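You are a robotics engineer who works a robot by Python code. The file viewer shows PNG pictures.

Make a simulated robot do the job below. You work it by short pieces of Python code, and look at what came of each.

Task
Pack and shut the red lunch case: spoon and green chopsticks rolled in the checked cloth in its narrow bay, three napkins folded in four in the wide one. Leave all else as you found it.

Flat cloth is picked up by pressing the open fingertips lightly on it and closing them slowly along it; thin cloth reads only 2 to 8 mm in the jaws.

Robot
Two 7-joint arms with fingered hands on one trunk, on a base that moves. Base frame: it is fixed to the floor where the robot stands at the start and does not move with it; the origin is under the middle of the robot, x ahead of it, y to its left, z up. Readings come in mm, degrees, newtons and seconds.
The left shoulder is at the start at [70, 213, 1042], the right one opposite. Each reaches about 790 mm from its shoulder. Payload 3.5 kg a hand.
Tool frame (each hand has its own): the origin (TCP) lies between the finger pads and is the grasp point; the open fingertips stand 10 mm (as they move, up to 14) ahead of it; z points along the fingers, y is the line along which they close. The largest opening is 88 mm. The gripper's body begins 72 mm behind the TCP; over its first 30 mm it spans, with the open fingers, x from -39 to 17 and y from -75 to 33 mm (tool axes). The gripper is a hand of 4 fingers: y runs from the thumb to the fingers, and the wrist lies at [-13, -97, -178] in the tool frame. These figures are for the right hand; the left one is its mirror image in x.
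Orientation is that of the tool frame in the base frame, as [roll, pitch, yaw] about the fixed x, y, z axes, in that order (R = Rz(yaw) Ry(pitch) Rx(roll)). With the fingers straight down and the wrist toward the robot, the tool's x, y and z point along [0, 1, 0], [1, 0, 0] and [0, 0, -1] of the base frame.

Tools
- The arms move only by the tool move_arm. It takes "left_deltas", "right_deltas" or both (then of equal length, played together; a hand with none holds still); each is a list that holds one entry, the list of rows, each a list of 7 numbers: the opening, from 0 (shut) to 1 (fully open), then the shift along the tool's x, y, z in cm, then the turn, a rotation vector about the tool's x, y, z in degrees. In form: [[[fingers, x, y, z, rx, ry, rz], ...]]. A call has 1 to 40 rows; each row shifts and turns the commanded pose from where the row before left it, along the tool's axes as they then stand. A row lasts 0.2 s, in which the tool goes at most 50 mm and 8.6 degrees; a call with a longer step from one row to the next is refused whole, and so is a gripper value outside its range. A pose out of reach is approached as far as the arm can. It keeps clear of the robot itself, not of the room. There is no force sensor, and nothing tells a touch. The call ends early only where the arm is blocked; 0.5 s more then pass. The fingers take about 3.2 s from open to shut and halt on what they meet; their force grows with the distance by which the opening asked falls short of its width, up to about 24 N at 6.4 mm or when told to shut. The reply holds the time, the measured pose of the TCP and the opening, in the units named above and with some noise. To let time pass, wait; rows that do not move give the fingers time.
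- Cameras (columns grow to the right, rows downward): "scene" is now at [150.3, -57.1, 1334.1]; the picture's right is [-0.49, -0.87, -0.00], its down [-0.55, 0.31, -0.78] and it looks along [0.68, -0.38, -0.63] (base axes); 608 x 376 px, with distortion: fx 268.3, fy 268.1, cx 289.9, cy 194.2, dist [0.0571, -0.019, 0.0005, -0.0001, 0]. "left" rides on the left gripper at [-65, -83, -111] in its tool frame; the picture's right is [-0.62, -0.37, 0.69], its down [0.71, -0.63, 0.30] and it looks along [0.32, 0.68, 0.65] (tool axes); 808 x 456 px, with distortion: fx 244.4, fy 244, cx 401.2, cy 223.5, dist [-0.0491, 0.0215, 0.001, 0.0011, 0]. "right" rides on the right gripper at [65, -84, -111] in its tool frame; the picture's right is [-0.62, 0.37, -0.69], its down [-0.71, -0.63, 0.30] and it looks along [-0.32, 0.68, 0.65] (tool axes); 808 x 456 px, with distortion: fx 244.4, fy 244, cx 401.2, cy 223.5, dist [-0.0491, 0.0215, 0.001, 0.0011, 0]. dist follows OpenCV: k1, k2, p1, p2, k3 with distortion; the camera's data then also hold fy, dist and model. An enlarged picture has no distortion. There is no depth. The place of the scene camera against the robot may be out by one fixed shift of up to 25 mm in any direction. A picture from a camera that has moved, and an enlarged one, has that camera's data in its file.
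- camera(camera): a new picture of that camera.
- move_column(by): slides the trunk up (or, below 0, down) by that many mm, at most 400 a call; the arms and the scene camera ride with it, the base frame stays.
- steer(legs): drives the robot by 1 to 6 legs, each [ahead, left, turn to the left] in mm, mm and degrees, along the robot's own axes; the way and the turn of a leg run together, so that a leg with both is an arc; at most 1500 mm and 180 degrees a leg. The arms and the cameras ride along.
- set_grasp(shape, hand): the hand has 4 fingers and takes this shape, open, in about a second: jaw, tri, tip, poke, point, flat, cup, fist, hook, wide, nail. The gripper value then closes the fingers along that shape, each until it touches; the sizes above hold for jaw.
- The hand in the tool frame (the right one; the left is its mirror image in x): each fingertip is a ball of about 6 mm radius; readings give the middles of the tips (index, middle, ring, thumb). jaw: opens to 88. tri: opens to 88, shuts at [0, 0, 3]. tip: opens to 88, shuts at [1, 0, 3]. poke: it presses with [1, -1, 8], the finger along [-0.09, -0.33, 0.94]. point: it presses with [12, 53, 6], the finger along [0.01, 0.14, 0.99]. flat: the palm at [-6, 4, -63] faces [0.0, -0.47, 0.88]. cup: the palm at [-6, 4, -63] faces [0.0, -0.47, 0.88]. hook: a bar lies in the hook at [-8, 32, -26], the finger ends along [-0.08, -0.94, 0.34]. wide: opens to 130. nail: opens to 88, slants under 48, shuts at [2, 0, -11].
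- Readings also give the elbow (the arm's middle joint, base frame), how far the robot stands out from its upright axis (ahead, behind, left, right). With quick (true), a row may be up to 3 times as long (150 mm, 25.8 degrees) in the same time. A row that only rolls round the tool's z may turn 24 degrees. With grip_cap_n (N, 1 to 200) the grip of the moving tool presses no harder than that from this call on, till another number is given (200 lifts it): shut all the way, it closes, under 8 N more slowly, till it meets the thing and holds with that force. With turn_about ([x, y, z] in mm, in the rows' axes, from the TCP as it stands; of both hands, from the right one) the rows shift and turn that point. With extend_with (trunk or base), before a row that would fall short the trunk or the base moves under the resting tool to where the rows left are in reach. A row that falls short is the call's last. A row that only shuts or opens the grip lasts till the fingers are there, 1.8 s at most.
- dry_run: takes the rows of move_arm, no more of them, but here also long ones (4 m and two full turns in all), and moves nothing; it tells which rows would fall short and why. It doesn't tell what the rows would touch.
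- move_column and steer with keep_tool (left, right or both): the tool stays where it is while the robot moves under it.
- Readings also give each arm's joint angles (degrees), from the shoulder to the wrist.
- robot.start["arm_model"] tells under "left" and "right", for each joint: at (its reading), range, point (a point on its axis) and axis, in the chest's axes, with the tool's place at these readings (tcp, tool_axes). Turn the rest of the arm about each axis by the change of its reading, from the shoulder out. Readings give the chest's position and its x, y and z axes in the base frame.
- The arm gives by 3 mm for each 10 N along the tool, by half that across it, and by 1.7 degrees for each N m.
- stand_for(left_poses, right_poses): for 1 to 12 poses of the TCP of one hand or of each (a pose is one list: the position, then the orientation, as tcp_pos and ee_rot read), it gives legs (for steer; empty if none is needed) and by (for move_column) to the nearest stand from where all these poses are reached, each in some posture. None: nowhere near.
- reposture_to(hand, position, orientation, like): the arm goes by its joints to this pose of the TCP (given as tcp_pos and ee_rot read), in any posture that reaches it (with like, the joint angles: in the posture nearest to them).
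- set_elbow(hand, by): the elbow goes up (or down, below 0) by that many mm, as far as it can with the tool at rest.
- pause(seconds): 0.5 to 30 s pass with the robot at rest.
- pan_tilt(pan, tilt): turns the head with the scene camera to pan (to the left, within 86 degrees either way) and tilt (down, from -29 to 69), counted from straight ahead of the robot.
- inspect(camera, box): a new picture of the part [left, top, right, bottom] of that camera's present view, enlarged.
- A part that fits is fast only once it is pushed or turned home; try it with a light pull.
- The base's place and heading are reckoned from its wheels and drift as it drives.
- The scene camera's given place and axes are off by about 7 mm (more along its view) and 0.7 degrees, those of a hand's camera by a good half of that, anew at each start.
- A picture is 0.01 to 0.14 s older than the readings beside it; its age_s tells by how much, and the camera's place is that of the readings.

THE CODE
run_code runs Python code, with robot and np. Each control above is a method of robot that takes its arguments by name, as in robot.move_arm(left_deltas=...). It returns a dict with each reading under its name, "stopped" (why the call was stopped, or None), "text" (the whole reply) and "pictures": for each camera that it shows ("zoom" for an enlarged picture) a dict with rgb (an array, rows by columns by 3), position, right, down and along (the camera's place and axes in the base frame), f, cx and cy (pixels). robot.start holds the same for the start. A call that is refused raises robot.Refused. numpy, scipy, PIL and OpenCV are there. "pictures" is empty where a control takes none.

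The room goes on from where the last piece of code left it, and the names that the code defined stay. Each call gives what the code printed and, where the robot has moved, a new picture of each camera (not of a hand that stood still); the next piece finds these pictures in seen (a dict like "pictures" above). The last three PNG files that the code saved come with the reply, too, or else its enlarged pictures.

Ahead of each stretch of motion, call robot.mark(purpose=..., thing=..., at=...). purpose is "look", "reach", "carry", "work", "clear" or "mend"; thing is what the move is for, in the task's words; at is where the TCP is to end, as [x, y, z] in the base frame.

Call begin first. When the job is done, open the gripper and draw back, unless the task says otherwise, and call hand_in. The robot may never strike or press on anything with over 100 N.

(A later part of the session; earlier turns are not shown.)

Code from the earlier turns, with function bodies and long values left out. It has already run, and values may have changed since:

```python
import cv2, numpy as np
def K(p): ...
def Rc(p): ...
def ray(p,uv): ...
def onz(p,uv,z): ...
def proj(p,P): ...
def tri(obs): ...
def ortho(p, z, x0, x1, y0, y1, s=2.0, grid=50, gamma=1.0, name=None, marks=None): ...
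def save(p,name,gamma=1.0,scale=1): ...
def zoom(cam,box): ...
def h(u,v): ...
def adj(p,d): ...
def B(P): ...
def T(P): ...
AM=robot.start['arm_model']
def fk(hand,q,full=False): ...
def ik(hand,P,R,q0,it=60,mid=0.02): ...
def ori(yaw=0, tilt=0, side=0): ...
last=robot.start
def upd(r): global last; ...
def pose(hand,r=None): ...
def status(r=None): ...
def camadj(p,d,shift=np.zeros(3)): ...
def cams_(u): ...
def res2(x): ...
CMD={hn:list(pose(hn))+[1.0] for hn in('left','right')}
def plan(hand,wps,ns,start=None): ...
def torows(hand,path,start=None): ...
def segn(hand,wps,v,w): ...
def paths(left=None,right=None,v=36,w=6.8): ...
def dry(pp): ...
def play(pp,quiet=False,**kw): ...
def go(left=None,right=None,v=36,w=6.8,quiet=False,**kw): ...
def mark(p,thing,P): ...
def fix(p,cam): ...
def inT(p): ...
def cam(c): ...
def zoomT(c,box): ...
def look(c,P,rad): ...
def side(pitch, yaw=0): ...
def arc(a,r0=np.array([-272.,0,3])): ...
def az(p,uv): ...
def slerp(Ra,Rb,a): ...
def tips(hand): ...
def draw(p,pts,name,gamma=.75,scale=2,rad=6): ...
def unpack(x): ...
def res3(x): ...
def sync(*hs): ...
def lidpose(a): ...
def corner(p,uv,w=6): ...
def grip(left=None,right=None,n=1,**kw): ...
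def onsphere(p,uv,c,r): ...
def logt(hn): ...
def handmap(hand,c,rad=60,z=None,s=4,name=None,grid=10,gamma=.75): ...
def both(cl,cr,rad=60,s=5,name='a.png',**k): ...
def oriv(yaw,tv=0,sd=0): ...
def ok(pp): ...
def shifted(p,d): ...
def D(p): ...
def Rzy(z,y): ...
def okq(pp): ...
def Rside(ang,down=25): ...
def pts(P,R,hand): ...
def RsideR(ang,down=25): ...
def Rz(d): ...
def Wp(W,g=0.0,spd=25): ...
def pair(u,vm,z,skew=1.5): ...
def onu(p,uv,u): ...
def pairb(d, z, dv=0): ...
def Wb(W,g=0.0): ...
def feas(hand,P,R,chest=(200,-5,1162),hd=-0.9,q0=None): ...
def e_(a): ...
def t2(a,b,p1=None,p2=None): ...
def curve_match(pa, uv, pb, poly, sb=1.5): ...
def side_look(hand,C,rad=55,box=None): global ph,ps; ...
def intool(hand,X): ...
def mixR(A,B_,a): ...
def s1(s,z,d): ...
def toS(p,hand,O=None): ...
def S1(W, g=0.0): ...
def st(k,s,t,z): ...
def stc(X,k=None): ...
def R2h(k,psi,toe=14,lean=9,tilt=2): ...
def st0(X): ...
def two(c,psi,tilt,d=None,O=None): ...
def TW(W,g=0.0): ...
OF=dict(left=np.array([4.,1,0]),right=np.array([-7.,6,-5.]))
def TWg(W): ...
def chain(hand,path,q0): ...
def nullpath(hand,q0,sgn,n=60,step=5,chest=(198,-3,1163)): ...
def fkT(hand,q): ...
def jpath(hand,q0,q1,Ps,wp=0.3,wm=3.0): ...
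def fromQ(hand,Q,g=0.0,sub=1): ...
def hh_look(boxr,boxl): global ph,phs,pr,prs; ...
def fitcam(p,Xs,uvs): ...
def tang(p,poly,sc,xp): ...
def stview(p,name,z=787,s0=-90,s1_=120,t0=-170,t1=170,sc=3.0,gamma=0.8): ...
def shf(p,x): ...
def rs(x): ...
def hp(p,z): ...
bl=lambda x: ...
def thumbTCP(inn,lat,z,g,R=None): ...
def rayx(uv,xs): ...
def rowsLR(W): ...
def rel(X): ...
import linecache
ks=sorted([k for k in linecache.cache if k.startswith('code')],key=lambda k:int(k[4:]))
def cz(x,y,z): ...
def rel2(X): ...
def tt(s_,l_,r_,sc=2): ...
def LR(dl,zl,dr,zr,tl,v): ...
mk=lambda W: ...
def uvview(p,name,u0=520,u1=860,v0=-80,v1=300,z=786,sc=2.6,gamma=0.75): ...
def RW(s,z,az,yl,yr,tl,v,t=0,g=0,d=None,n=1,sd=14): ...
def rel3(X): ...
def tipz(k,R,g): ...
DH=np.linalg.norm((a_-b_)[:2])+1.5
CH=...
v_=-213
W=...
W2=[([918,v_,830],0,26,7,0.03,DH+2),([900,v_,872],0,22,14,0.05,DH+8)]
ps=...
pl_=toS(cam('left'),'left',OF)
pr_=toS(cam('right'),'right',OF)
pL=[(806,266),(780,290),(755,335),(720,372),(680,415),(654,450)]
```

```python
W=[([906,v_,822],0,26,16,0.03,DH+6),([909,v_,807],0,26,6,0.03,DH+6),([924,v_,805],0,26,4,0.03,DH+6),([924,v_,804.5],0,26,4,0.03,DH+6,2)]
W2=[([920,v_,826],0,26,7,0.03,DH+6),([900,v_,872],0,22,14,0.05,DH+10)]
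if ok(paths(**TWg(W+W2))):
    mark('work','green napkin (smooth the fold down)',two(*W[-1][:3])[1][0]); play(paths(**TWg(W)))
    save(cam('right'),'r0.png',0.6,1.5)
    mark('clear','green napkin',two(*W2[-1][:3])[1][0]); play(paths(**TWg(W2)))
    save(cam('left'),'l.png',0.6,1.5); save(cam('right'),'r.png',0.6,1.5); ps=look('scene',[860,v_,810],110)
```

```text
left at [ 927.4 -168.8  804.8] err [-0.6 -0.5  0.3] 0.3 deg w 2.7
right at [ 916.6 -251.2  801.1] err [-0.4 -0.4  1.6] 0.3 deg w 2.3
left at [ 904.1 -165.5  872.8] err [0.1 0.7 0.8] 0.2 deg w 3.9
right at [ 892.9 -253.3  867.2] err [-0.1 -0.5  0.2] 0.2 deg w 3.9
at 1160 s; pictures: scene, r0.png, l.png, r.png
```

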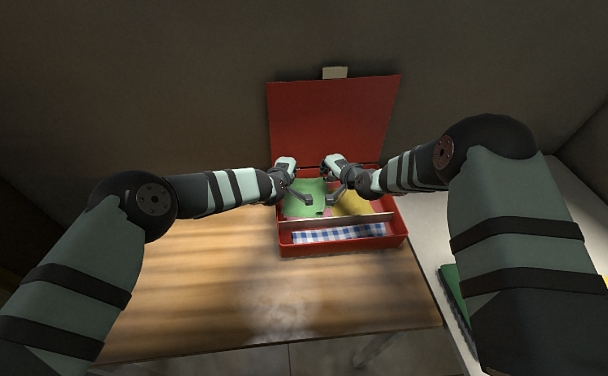

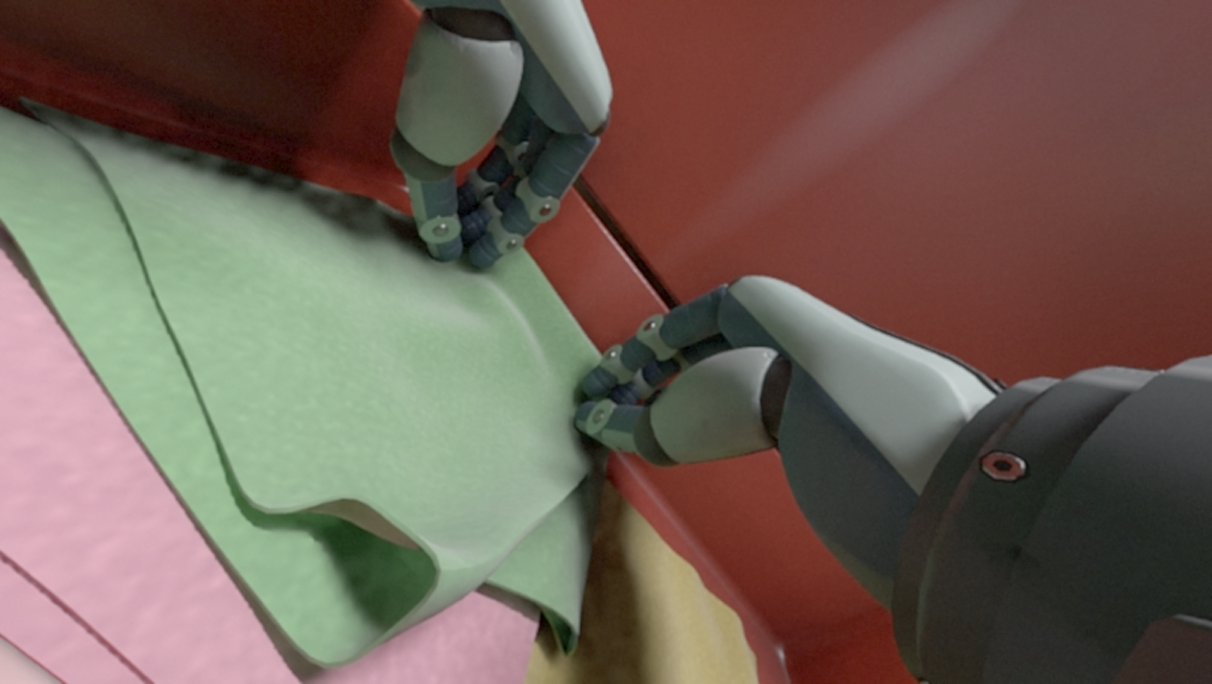

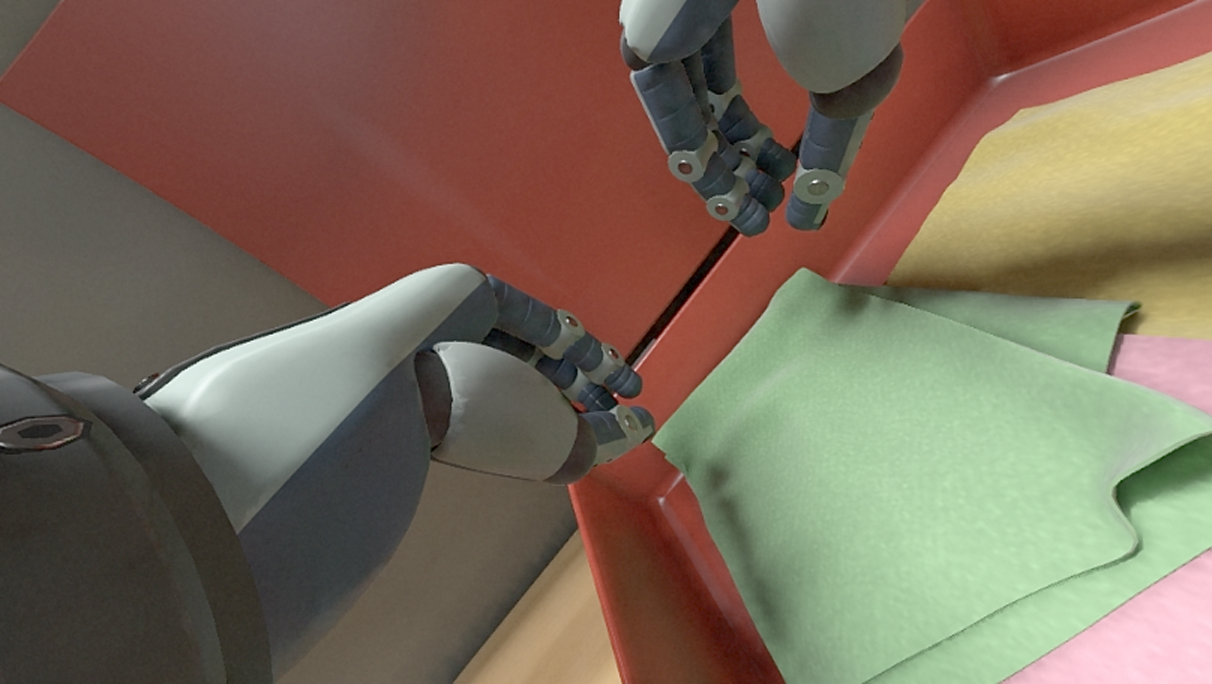

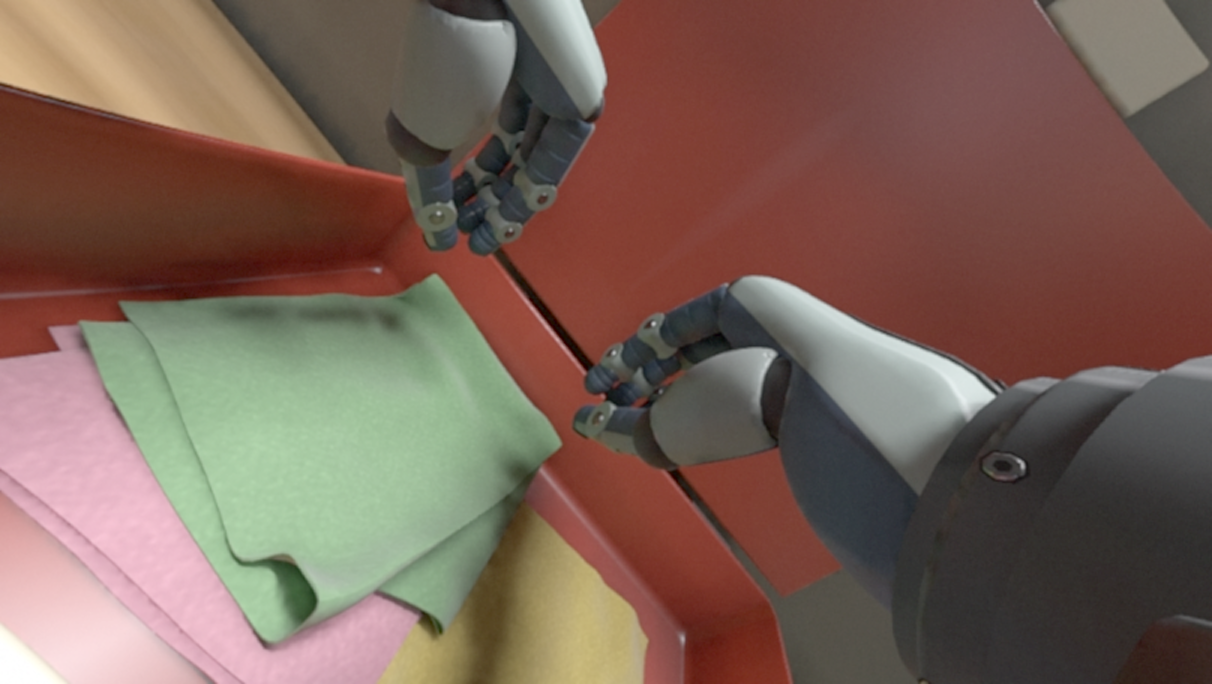

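```python
pl_=toS(cam('left'),'left',OF); pr_=toS(cam('right'),'right',OF); save(ps,'s.png',0.6,2)
for nm,x in dict(ridgeR=(None,(803,268),(562,443)),ridgeL=(None,(652,440),(436,275)),lowR=(None,(1138,303),(441,632)),bump=(None,(1117,487),(283,556)),dip=(None,(1136,548),(238,560)),baseR=(None,(840,285),(530,476)),baseL=(None,(685,475),(395,295))).items():
    print(nm,tt(*x))
save(zoomT('left',[400,140,660,350]),'l.png',0.45,1.5); save(zoomT('right',[200,150,420,350]),'r.png',0.45,1.5)
```

```text
ridgeR (array([ 934.4, -273.4,  820.2]), [0.8, 0.8])
ridgeL (array([ 945.6, -152.1,  819.1]), [1.2, 1.2])
lowR (array([ 833.4, -278.6,  809. ]), [0.3, 0.3])
bump (array([ 815.4, -228.2,  812.7]), [0.2, 0.2])
dip (array([ 813.3, -221. ,  798.8]), [0.3, 0.3])
baseR (array([ 919.8, -274.9,  804.2]), [3.3, 3.3])
baseL (array([ 929.1, -149.6,  800.8]), [1.2, 1.2])
at 1160 s; pictures: s.png, l.png, r.png
```

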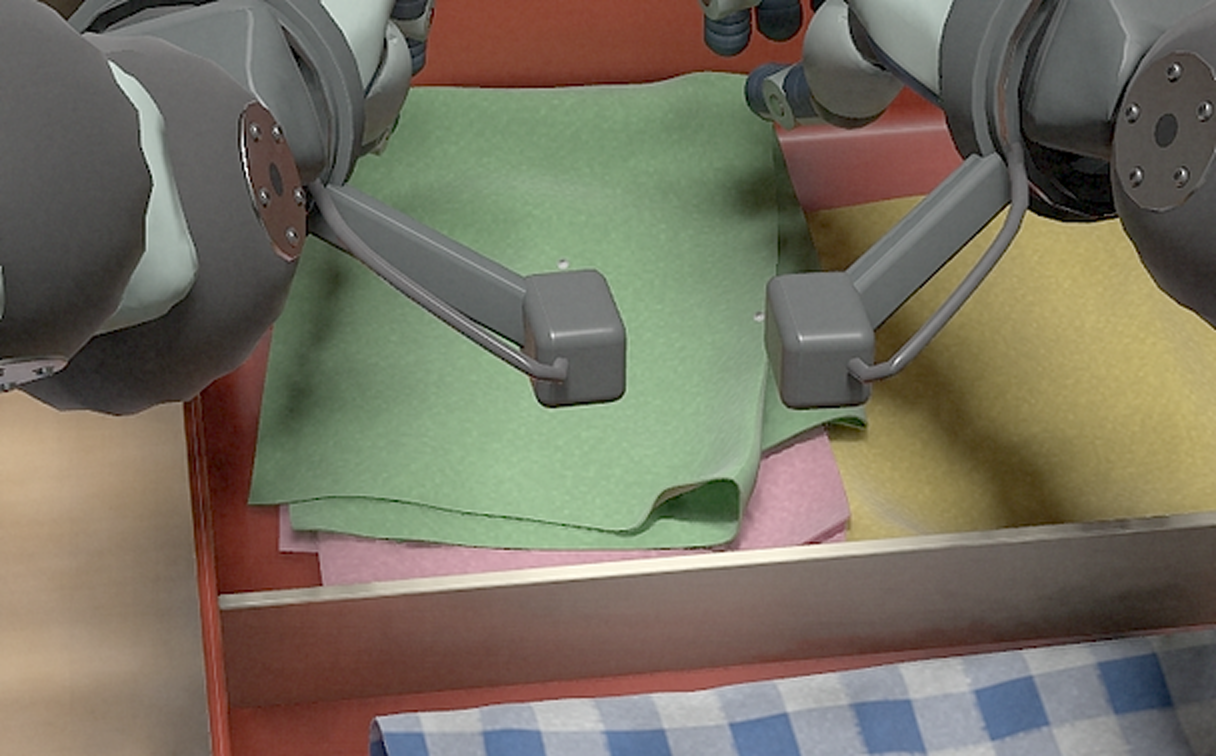

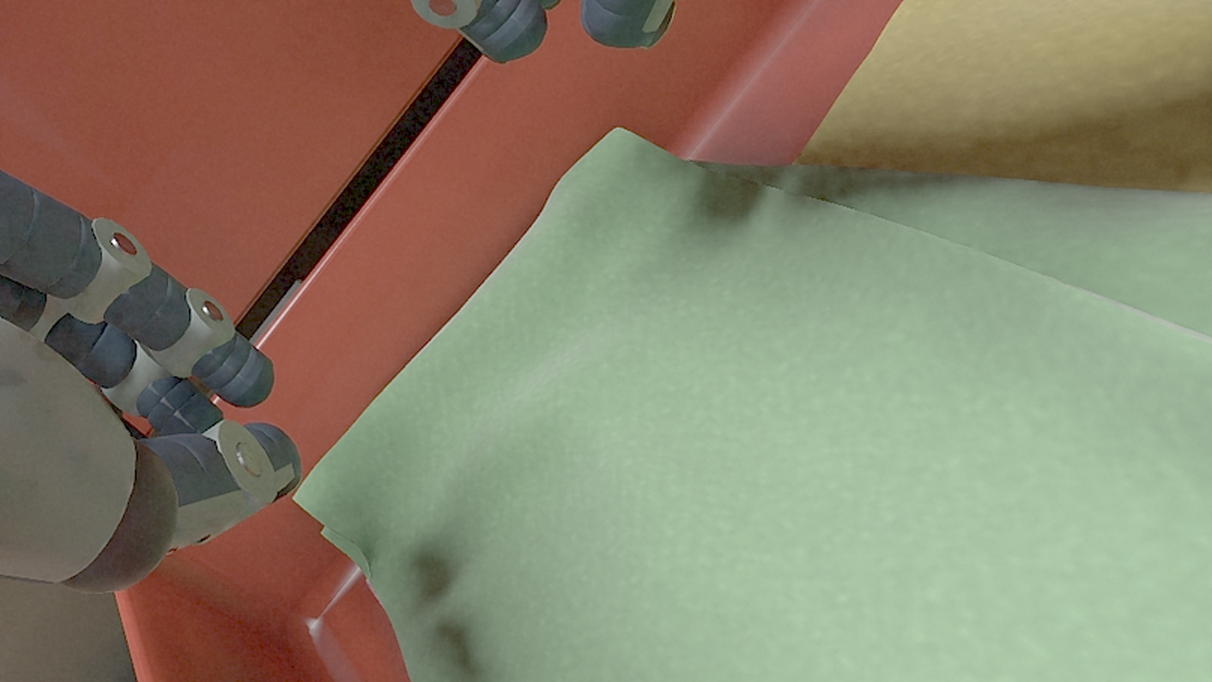

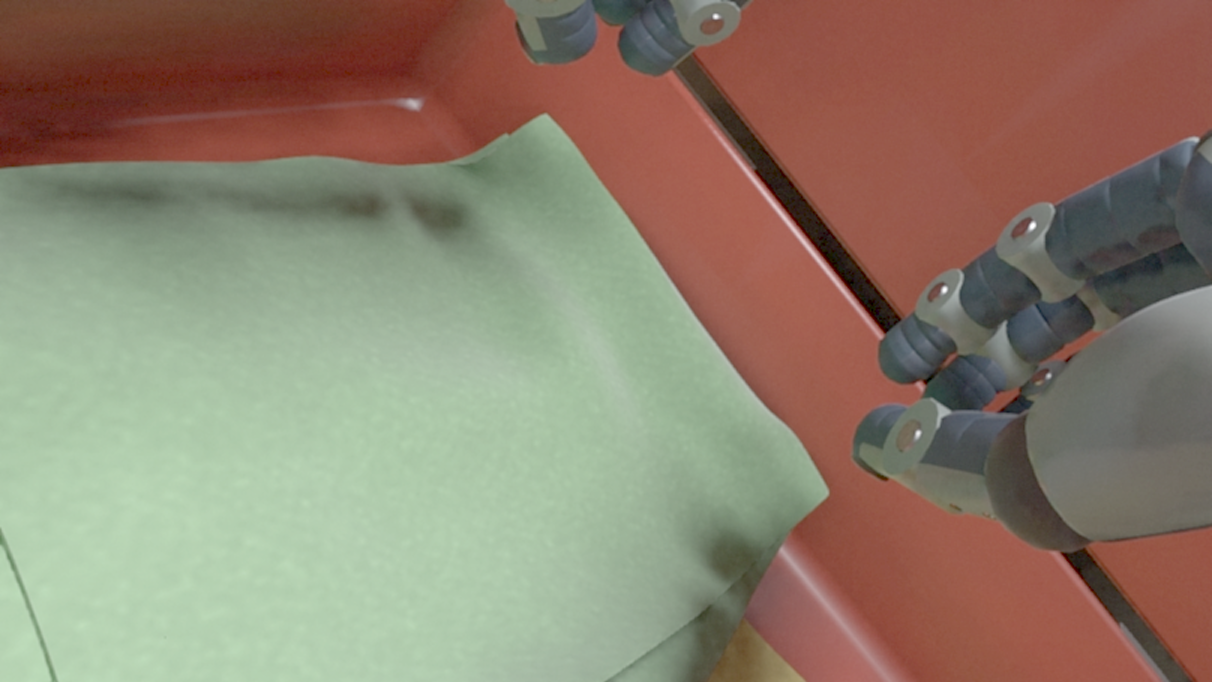

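```python
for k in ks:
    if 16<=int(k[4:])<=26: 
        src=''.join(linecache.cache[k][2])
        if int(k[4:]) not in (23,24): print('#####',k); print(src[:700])
status()
ps=zoomT('scene',[290,50,380,105]); save(ps,'s.png',0.6,2)
pr=zoomT('right',[660,0,808,100]); save(pr,'r.png',0.6,1.5)
ps2=zoomT('scene',[255,55,415,190]); save(ps2,'s2.png',0.6,2)
```

```text
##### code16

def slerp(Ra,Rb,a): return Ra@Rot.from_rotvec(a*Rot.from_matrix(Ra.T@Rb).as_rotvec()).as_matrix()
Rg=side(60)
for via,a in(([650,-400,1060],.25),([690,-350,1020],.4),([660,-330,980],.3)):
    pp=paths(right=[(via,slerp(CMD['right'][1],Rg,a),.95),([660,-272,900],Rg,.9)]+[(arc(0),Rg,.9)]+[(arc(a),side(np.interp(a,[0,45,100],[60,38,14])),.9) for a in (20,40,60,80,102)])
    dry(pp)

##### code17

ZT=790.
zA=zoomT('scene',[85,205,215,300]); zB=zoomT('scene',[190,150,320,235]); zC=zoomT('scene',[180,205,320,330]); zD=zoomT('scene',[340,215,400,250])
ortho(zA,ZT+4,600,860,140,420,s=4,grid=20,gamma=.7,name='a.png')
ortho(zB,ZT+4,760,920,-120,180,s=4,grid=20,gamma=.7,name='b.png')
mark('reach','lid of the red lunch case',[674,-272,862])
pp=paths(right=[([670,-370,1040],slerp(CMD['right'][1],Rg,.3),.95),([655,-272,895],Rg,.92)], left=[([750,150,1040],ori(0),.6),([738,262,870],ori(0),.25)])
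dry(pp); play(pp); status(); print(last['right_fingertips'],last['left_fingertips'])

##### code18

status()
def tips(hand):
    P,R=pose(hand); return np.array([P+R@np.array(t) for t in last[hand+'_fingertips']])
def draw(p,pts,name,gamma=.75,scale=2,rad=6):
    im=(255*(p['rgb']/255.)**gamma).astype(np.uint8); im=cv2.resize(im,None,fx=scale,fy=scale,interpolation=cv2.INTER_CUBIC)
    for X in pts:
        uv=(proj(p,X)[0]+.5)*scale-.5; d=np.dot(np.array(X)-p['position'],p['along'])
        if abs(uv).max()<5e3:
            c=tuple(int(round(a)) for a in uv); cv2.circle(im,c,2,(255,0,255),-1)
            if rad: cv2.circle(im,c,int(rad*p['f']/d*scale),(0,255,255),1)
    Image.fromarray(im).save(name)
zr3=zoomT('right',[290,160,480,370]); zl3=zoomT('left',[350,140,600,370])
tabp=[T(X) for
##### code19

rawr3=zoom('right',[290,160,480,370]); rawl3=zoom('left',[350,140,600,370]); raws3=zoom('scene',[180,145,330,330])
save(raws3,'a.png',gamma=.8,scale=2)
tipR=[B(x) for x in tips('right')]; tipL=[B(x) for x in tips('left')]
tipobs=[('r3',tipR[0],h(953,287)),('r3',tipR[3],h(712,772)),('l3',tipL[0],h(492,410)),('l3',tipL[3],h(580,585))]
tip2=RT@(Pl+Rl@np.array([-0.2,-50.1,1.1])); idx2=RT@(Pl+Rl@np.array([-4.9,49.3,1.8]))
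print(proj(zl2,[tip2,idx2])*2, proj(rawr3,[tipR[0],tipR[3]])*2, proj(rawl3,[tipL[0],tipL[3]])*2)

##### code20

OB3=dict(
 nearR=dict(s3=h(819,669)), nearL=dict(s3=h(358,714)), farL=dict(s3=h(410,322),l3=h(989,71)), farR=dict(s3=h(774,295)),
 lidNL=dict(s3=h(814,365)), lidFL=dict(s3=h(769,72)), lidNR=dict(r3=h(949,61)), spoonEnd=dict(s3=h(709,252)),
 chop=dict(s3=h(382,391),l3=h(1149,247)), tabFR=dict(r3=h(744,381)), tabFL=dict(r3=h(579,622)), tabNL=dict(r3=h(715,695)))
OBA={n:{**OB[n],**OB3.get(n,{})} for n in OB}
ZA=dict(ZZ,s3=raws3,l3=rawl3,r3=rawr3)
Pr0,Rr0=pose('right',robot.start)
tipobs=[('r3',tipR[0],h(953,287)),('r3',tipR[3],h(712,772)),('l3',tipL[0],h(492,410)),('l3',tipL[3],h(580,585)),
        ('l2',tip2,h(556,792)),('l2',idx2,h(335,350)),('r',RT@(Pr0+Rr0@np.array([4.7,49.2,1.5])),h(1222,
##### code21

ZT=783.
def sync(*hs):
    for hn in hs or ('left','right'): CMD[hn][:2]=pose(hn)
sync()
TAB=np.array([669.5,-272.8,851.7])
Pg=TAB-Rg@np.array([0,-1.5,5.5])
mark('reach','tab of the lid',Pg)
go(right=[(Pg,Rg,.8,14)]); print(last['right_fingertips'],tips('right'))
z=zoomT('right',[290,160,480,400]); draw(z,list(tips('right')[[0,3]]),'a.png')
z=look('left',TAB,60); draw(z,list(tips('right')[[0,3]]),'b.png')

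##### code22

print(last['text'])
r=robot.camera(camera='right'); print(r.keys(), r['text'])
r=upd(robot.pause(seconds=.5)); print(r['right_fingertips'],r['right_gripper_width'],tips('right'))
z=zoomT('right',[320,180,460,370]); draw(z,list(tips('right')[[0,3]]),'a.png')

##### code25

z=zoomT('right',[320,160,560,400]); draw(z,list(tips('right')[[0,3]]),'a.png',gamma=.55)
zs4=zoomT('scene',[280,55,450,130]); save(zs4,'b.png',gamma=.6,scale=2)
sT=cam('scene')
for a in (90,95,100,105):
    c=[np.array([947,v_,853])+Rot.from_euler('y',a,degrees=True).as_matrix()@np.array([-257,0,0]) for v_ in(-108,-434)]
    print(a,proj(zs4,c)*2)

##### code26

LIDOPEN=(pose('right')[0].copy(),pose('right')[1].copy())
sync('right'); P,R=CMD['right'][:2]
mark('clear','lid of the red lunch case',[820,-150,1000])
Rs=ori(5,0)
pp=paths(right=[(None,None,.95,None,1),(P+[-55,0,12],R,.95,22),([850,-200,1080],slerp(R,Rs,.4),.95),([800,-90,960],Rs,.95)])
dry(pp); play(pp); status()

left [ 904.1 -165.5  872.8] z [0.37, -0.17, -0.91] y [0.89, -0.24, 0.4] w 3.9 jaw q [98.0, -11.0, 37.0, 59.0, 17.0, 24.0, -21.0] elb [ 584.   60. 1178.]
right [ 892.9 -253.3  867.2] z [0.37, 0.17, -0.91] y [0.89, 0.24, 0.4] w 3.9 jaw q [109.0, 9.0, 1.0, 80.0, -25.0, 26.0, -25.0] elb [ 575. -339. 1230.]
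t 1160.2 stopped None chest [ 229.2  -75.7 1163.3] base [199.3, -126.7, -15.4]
at 1160 s; pictures: s.png, r.png, s2.png
```

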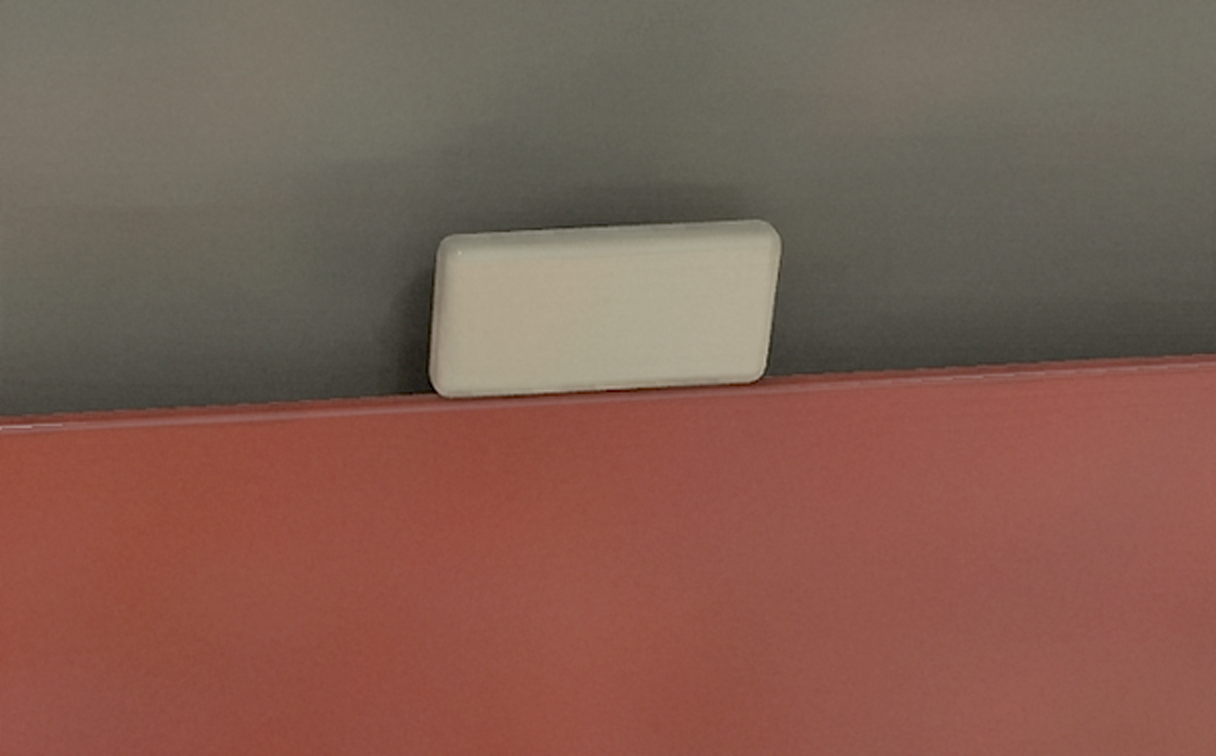

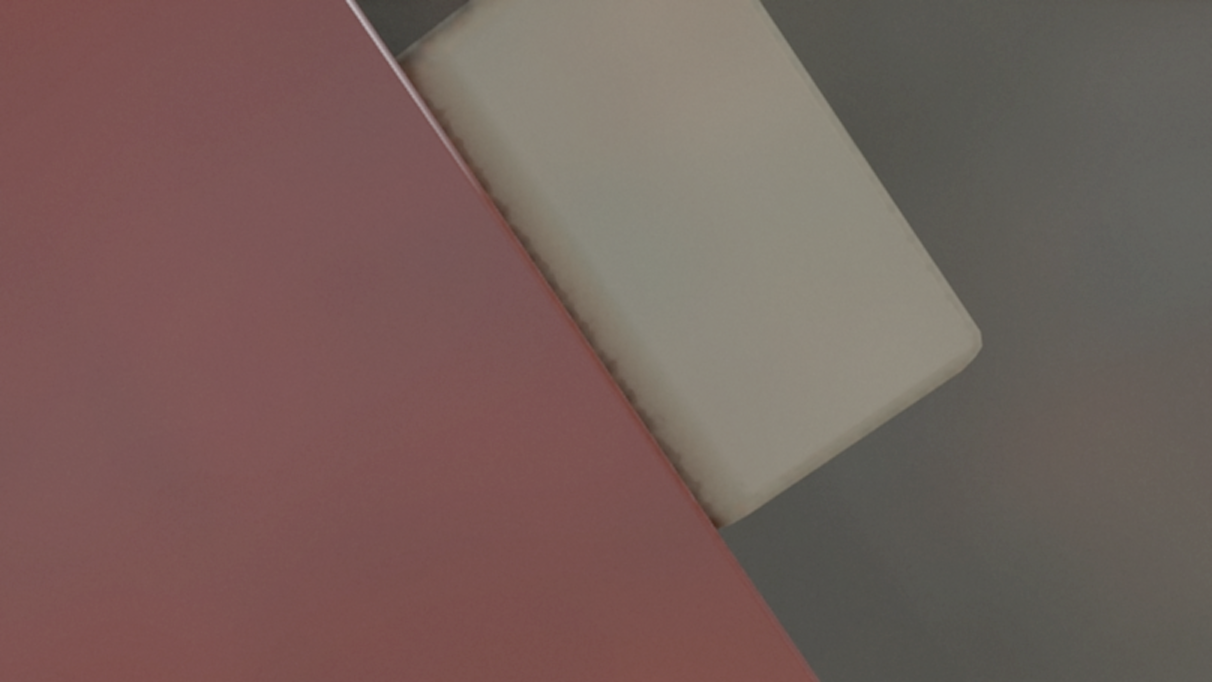

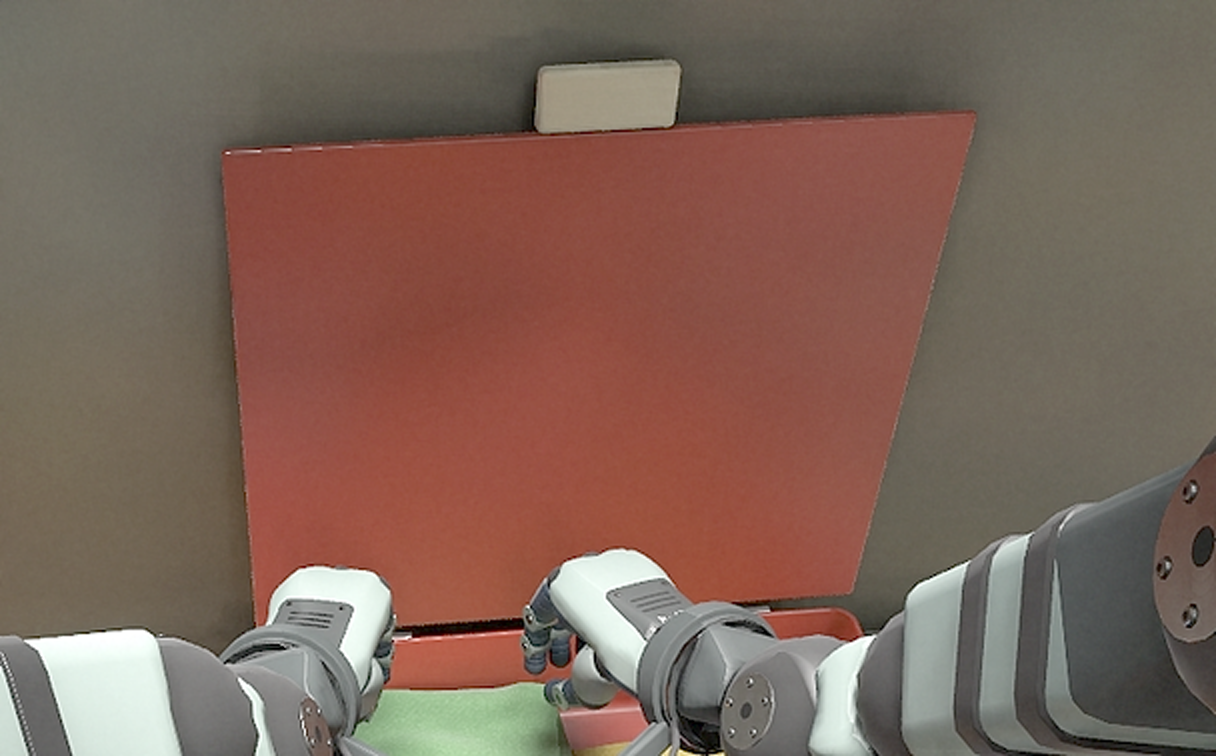

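```python
pr_=toS(pr,'right',OF)
for nm,x in dict(RT=((779,245),None,(980,342)),RB=((766,378),None,(724,520)),LB=((432,393),None,(404,58))).items(): print(nm,tt(*x))
def onu(p,uv,u):
    o,d=ray(p,uv); return (o+d*(u-o[0])/d[0]).round(1)
for u in (975,985,995): print(u,[onu(ps2,h(*a),u) for a in[(223,154),(975,114),(536,128),(676,122),(538,72),(681,66)]])
for u in (945,950,955): print(u,onu(ps2,h(853,592),u),onu(ps2,h(450,622),u))
print('back rim',onz(ps2,h(450,635),852),onz(ps2,h(820,610),852))
ps3=zoomT('scene',[270,190,420,270]); save(ps3,'s.png',0.7,2)
```

```text
RT (array([ 995.1, -306.8, 1133.7]), [0.5, 0.5])
RB (array([ 992.8, -307.5, 1110.8]), [0.7, 0.7])
LB (array([ 992.9, -248.2, 1111.3]), [0.6, 0.6])
975 [array([ 975. , -113. , 1118.6]), array([ 975. , -432.7, 1118.3]), array([ 975. , -243.2, 1122.5]), array([ 975. , -302.5, 1121.9]), array([ 975. , -241.9, 1146. ]), array([ 975. , -300.7, 1145.5])]
985 [array([ 985. , -113.1, 1113.2]), array([ 985. , -438.2, 1112.9]), array([ 985. , -245.5, 1117.2]), array([ 985. , -305.8, 1116.6]), array([ 985. , -244.1, 1141.1]), array([ 985. , -304. , 1140.5])]
995 [array([ 995. , -113.2, 1107.8]), array([ 995. , -443.6, 1107.6]), array([ 995. , -247.8, 1111.9]), array([ 995. , -309.1, 1111.3]), array([ 995. , -246.4, 1136.2]), array([ 995. , -307.2, 1135.6])]
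945 [ 945.  -434.6  867.7] [ 945.  -214.8  867.7]
950 [ 950.  -437.4  862.7] [ 950.  -215.7  862.7]
955 [ 955.  -440.3  857.7] [ 955.  -216.7  857.6]
back rim [ 950.8 -216.3  852. ] [ 948.7 -421.2  852. ]
at 1160 s; pictures: s.png
```

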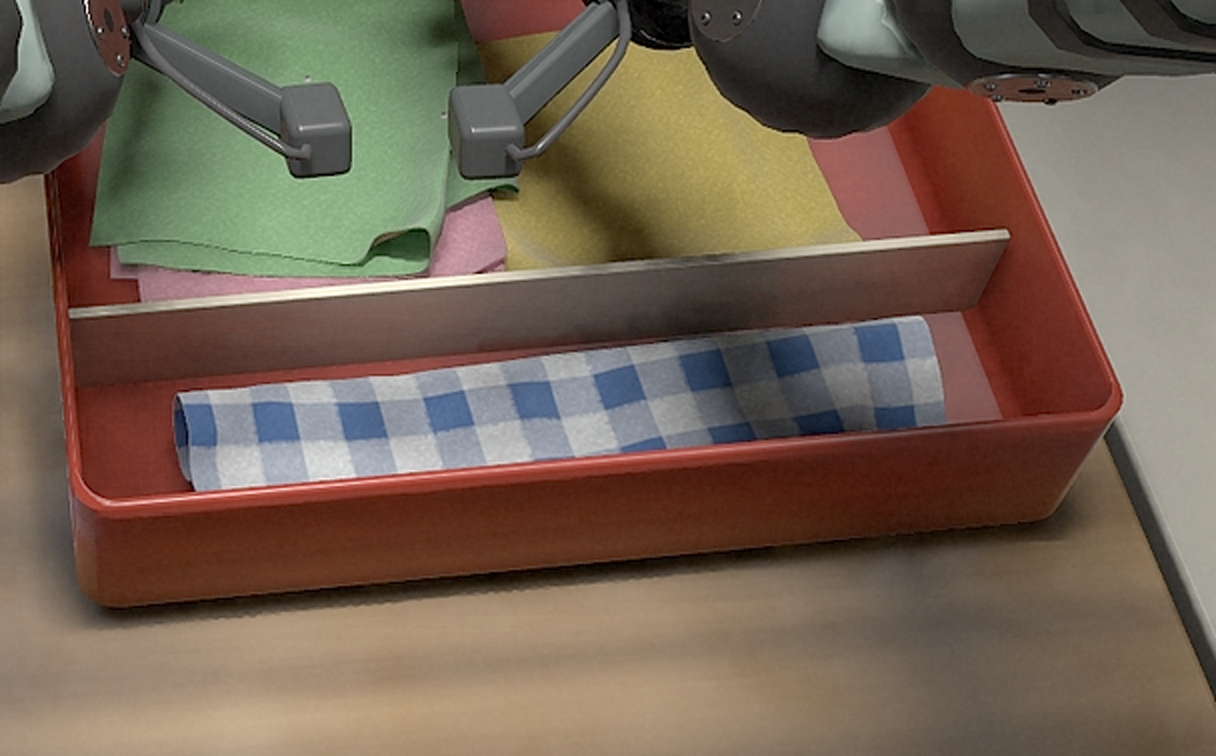

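```python
HG=np.array([947,-271.5,849.]); r0=np.array([-273.,0,3])
Pg_,Rg_=lidpose(98.5); print(Pg_)
Rr_=CMD['right'][1]; Rl_=CMD['left'][1]; Ppre=Pg_-62*Rg_[:,2]
Wr=[([850,-258,950],mixR(Rr_,Rg_,.15),0.4,30),([852,-268,1075],mixR(Rr_,Rg_,.62),0.85,30),(Ppre,Rg_,1.0,24)]
Wl=[([850,-130,945],mixR(Rl_,ori(0,15),.3),0.2,30),([750,40,985],mixR(Rl_,ori(0,15),.8),0.6,34),([660,190,985],ori(0,15),1.0,30)]
pp=paths(left=Wl,right=Wr); print(len(pp['left']))
arcW=[(*lidpose(a),0.5,24) for a in (90,78,62,46,30,16,6,0)]
ppall=paths(right=Wr+[(Pg_,Rg_,0.95,14)]+arcW)
print(len(ppall['right']),ok(pp))
q=np.array(last['right_joint angles'],float)
for w in Wr+[(Pg_,Rg_)]+arcW:
    f_=feas('right',np.array(w[0],float),w[1],CH,q0=q); q=np.array(f_[0],float); print(np.round(w[0]),f_)
```

```text
[ 985.  -273.  1119.9]
19
19 rows: left hand would fall short: row 19 (row 19: joint 4 at its end (1 is at the shoulder); short by 8.0 mm and 0.0 degrees; the last pose is in reach with the trunk moved by 50.0 mm; with extend_with the robot looks for a place from which the rows are in reach)
48 False
[ 850 -258  950] ([121, 27, 15, 104, -16, 38, -32], 0, 0, 40)
[ 852 -268 1075] ([97, 44, 83, 112, 51, 75, 15], 0, 0, 32)
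[ 925. -273. 1136.] ([78, 26, 109, 86, 9, 96, -12], 0, 0, 19)
[ 985. -273. 1120.] ([83, 18, 104, 64, 13, 83, -5], 0, 0, 32)
[ 945. -273. 1124.] ([77, 23, 108, 79, -7, 93, -29], 0, 0, 22)
[ 888. -273. 1119.] ([79, 28, 100, 93, -34, 106, -51], 0, 0, 9)
[ 817. -273. 1094.] ([76, 34, 102, 110, -27, 115, -47], 13, 4, 0)
[ 755. -273. 1051.] ([71, 38, 103, 123, -23, 115, -43], 49, 14, 0)
[ 708. -273.  992.] ([65, 39, 99, 130, -23, 115, -39], 67, 19, 0)
[ 682. -273.  931.] ([57, 39, 98, 130, -23, 115, -37], 61, 17, 0)
[ 673. -273.  885.] ([50, 39, 99, 125, -22, 115, -38], 46, 13, 0)
[ 671. -273.  857.] ([46, 38, 99, 121, -23, 115, -39], 35, 10, 0)
at 1160 s; pictures: scene
```

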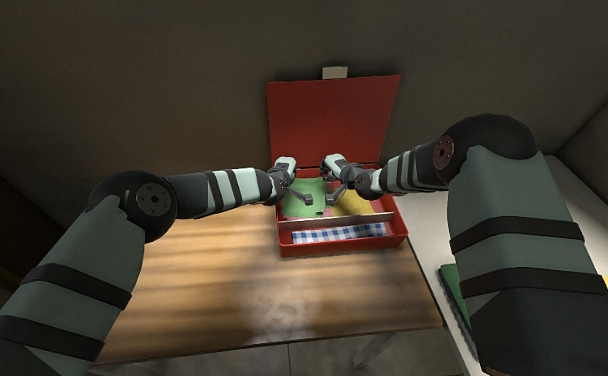

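```python
print(ok({'right':ppall['right'][:40]}))
Ws=[(Ppre,Rg_),(Pg_,Rg_)]+[lidpose(a) for a in (78,62,46,30,16,0)]
def chain(ch,Ws,q):
    out=[]
    for P_,R_ in Ws:
        f_=feas('right',np.array(P_,float),R_,ch,q0=np.array(q,float)); q=f_[0]; out.append(f_)
    return out
rng=np.random.default_rng(0); rg=np.array(AM['right']['range']); print(rg)
for ch in [CH,np.array([200,-5,1163.]),np.array([180,-76,1163.])]:
    best=[]
    for i in range(14):
        q=rg[:,0]+(rg[:,1]-rg[:,0])*(.15+.7*rng.random(7))
        o=chain(ch,Ws[::-1],q)[::-1]
        if max(x[1] for x in o)<2 and max(x[2] for x in o)<2: best.append((min(x[3] for x in o),o[0][0],o[4][0],o[-1][0]))
    best.sort(reverse=True); print(ch); [print('  ',b) for b in best[:4]]
```

```text
True
[[ -66.  170.]
 [ -23.  147.]
 [-147.  147.]
 [   2.  144.]
 [ -84.   84.]
 [-115.  115.]
 [-172.  172.]]
[ 228.3  -75.3 1163.1]
   (12, [124, -6, 32, 75, 71, 24, 105], [141, -9, 34, 119, 71, 6, 125], [114, -11, 31, 117, 70, 9, 128])
   (12, [124, -6, 32, 75, 71, 24, 105], [141, -9, 34, 119, 71, 6, 125], [114, -11, 31, 117, 70, 9, 128])
   (12, [124, -6, 32, 75, 71, 24, 105], [141, -9, 34, 119, 71, 6, 125], [114, -11, 31, 117, 70, 9, 128])
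[ 200.   -5. 1163.]
   (17, [118, 11, 44, 69, 67, 38, 85], [140, 1, 24, 117, 65, 16, 114], [115, -1, 22, 116, 63, 17, 116])
   (17, [118, 11, 44, 69, 67, 38, 85], [140, 1, 24, 117, 65, 16, 114], [115, -1, 22, 116, 63, 17, 116])
   (17, [118, 11, 44, 69, 67, 38, 85], [140, 1, 24, 117, 65, 16, 114], [115, -1, 22, 116, 63, 17, 116])
   (17, [118, 11, 44, 69, 67, 38, 85], [140, 1, 24, 117, 65, 16, 114], [115, -1, 22, 116, 63, 17, 116])
[ 180.  -76. 1163.]
   (2, [113, -2, 46, 52, 69, 33, 83], [136, -8, 31, 106, 69, 7, 115], [113, -9, 30, 106, 68, 7, 116])
   (2, [113, -2, 46, 52, 69, 33, 83], [136, -8, 31, 106, 69, 7, 115], [113, -9, 30, 106, 68, 7, 116])
   (2, [113, -2, 46, 52, 69, 33, 83], [136, -8, 31, 106, 69, 7, 115], [113, -9, 30, 106, 68, 7, 116])
   (2, [113, -2, 46, 52, 69, 33, 83], [136, -8, 31, 106, 69, 7, 115], [113, -9, 30, 106, 68, 7, 116])
at 1160 s; pictures: scene
```

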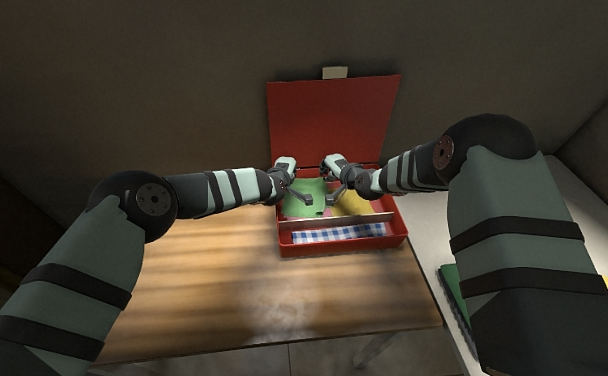

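```python
Wl=[([850,-130,945],mixR(Rl_,ori(0,15),.3),0.2,30),([780,40,975],mixR(Rl_,ori(0,10),.8),0.6,34),([720,200,960],ori(0,8),1.0,30)]
pp=paths(left=Wl,right=Wr); print(len(pp['left']))
if ok(pp):
    mark('reach','tab of the lid',Pg_); play(pp,grip_cap_n=14)
    upd(robot.set_grasp(shape='tip',hand='right')); CMD['right'][2]=1.0; status(); print(last['right_fingertips'])
    print(ok(paths(right=[(Pg_,Rg_,0.95,14)]+arcW)))
    ps=look('scene',[985,-277,1123],70); save(ps,'s.png',0.6,2)
    pr=zoomT('right',[240,120,520,380]); save(pr,'r.png',0.6,1.5)
    pc=zoomT('scene',[265,160,420,265]); save(pc,'c.png',0.7,2)
```

```text
19
left at [720.  201.3 959.6] err [-0.   1.3 -0.4] 0.2 deg w 87.8
right at [ 924.4 -272.  1135.9] err [-0.6  1.   0.3] 0.2 deg w 87.0
left [720.  201.5 959.5] z [0.14, -0.0, -0.99] y [0.99, -0.0, 0.14] w 87.8 jaw q [144.0, 56.0, 25.0, 127.0, 37.0, 27.0, -34.0] elb [ 426.  374. 1287.]
right [ 924.4 -271.8 1136.1] z [0.97, -0.0, -0.25] y [0.0, -1.0, 0.0] w 82.7 tip q [120.0, 1.0, 47.0, 72.0, 80.0, 35.0, 98.0] elb [ 557. -278. 1293.]
t 1166.0 stopped None chest [ 228.2  -73.3 1162.3] base [199.3, -126.7, -15.4]
[[0.7, 48.6, 2.8], [-7.2, -3.5, -37.6], [-21.0, -6.1, -42.2], [0.2, -50.1, 1.0]]
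True
at 1166 s; pictures: scene, right, left, s.png, r.png, c.png
```

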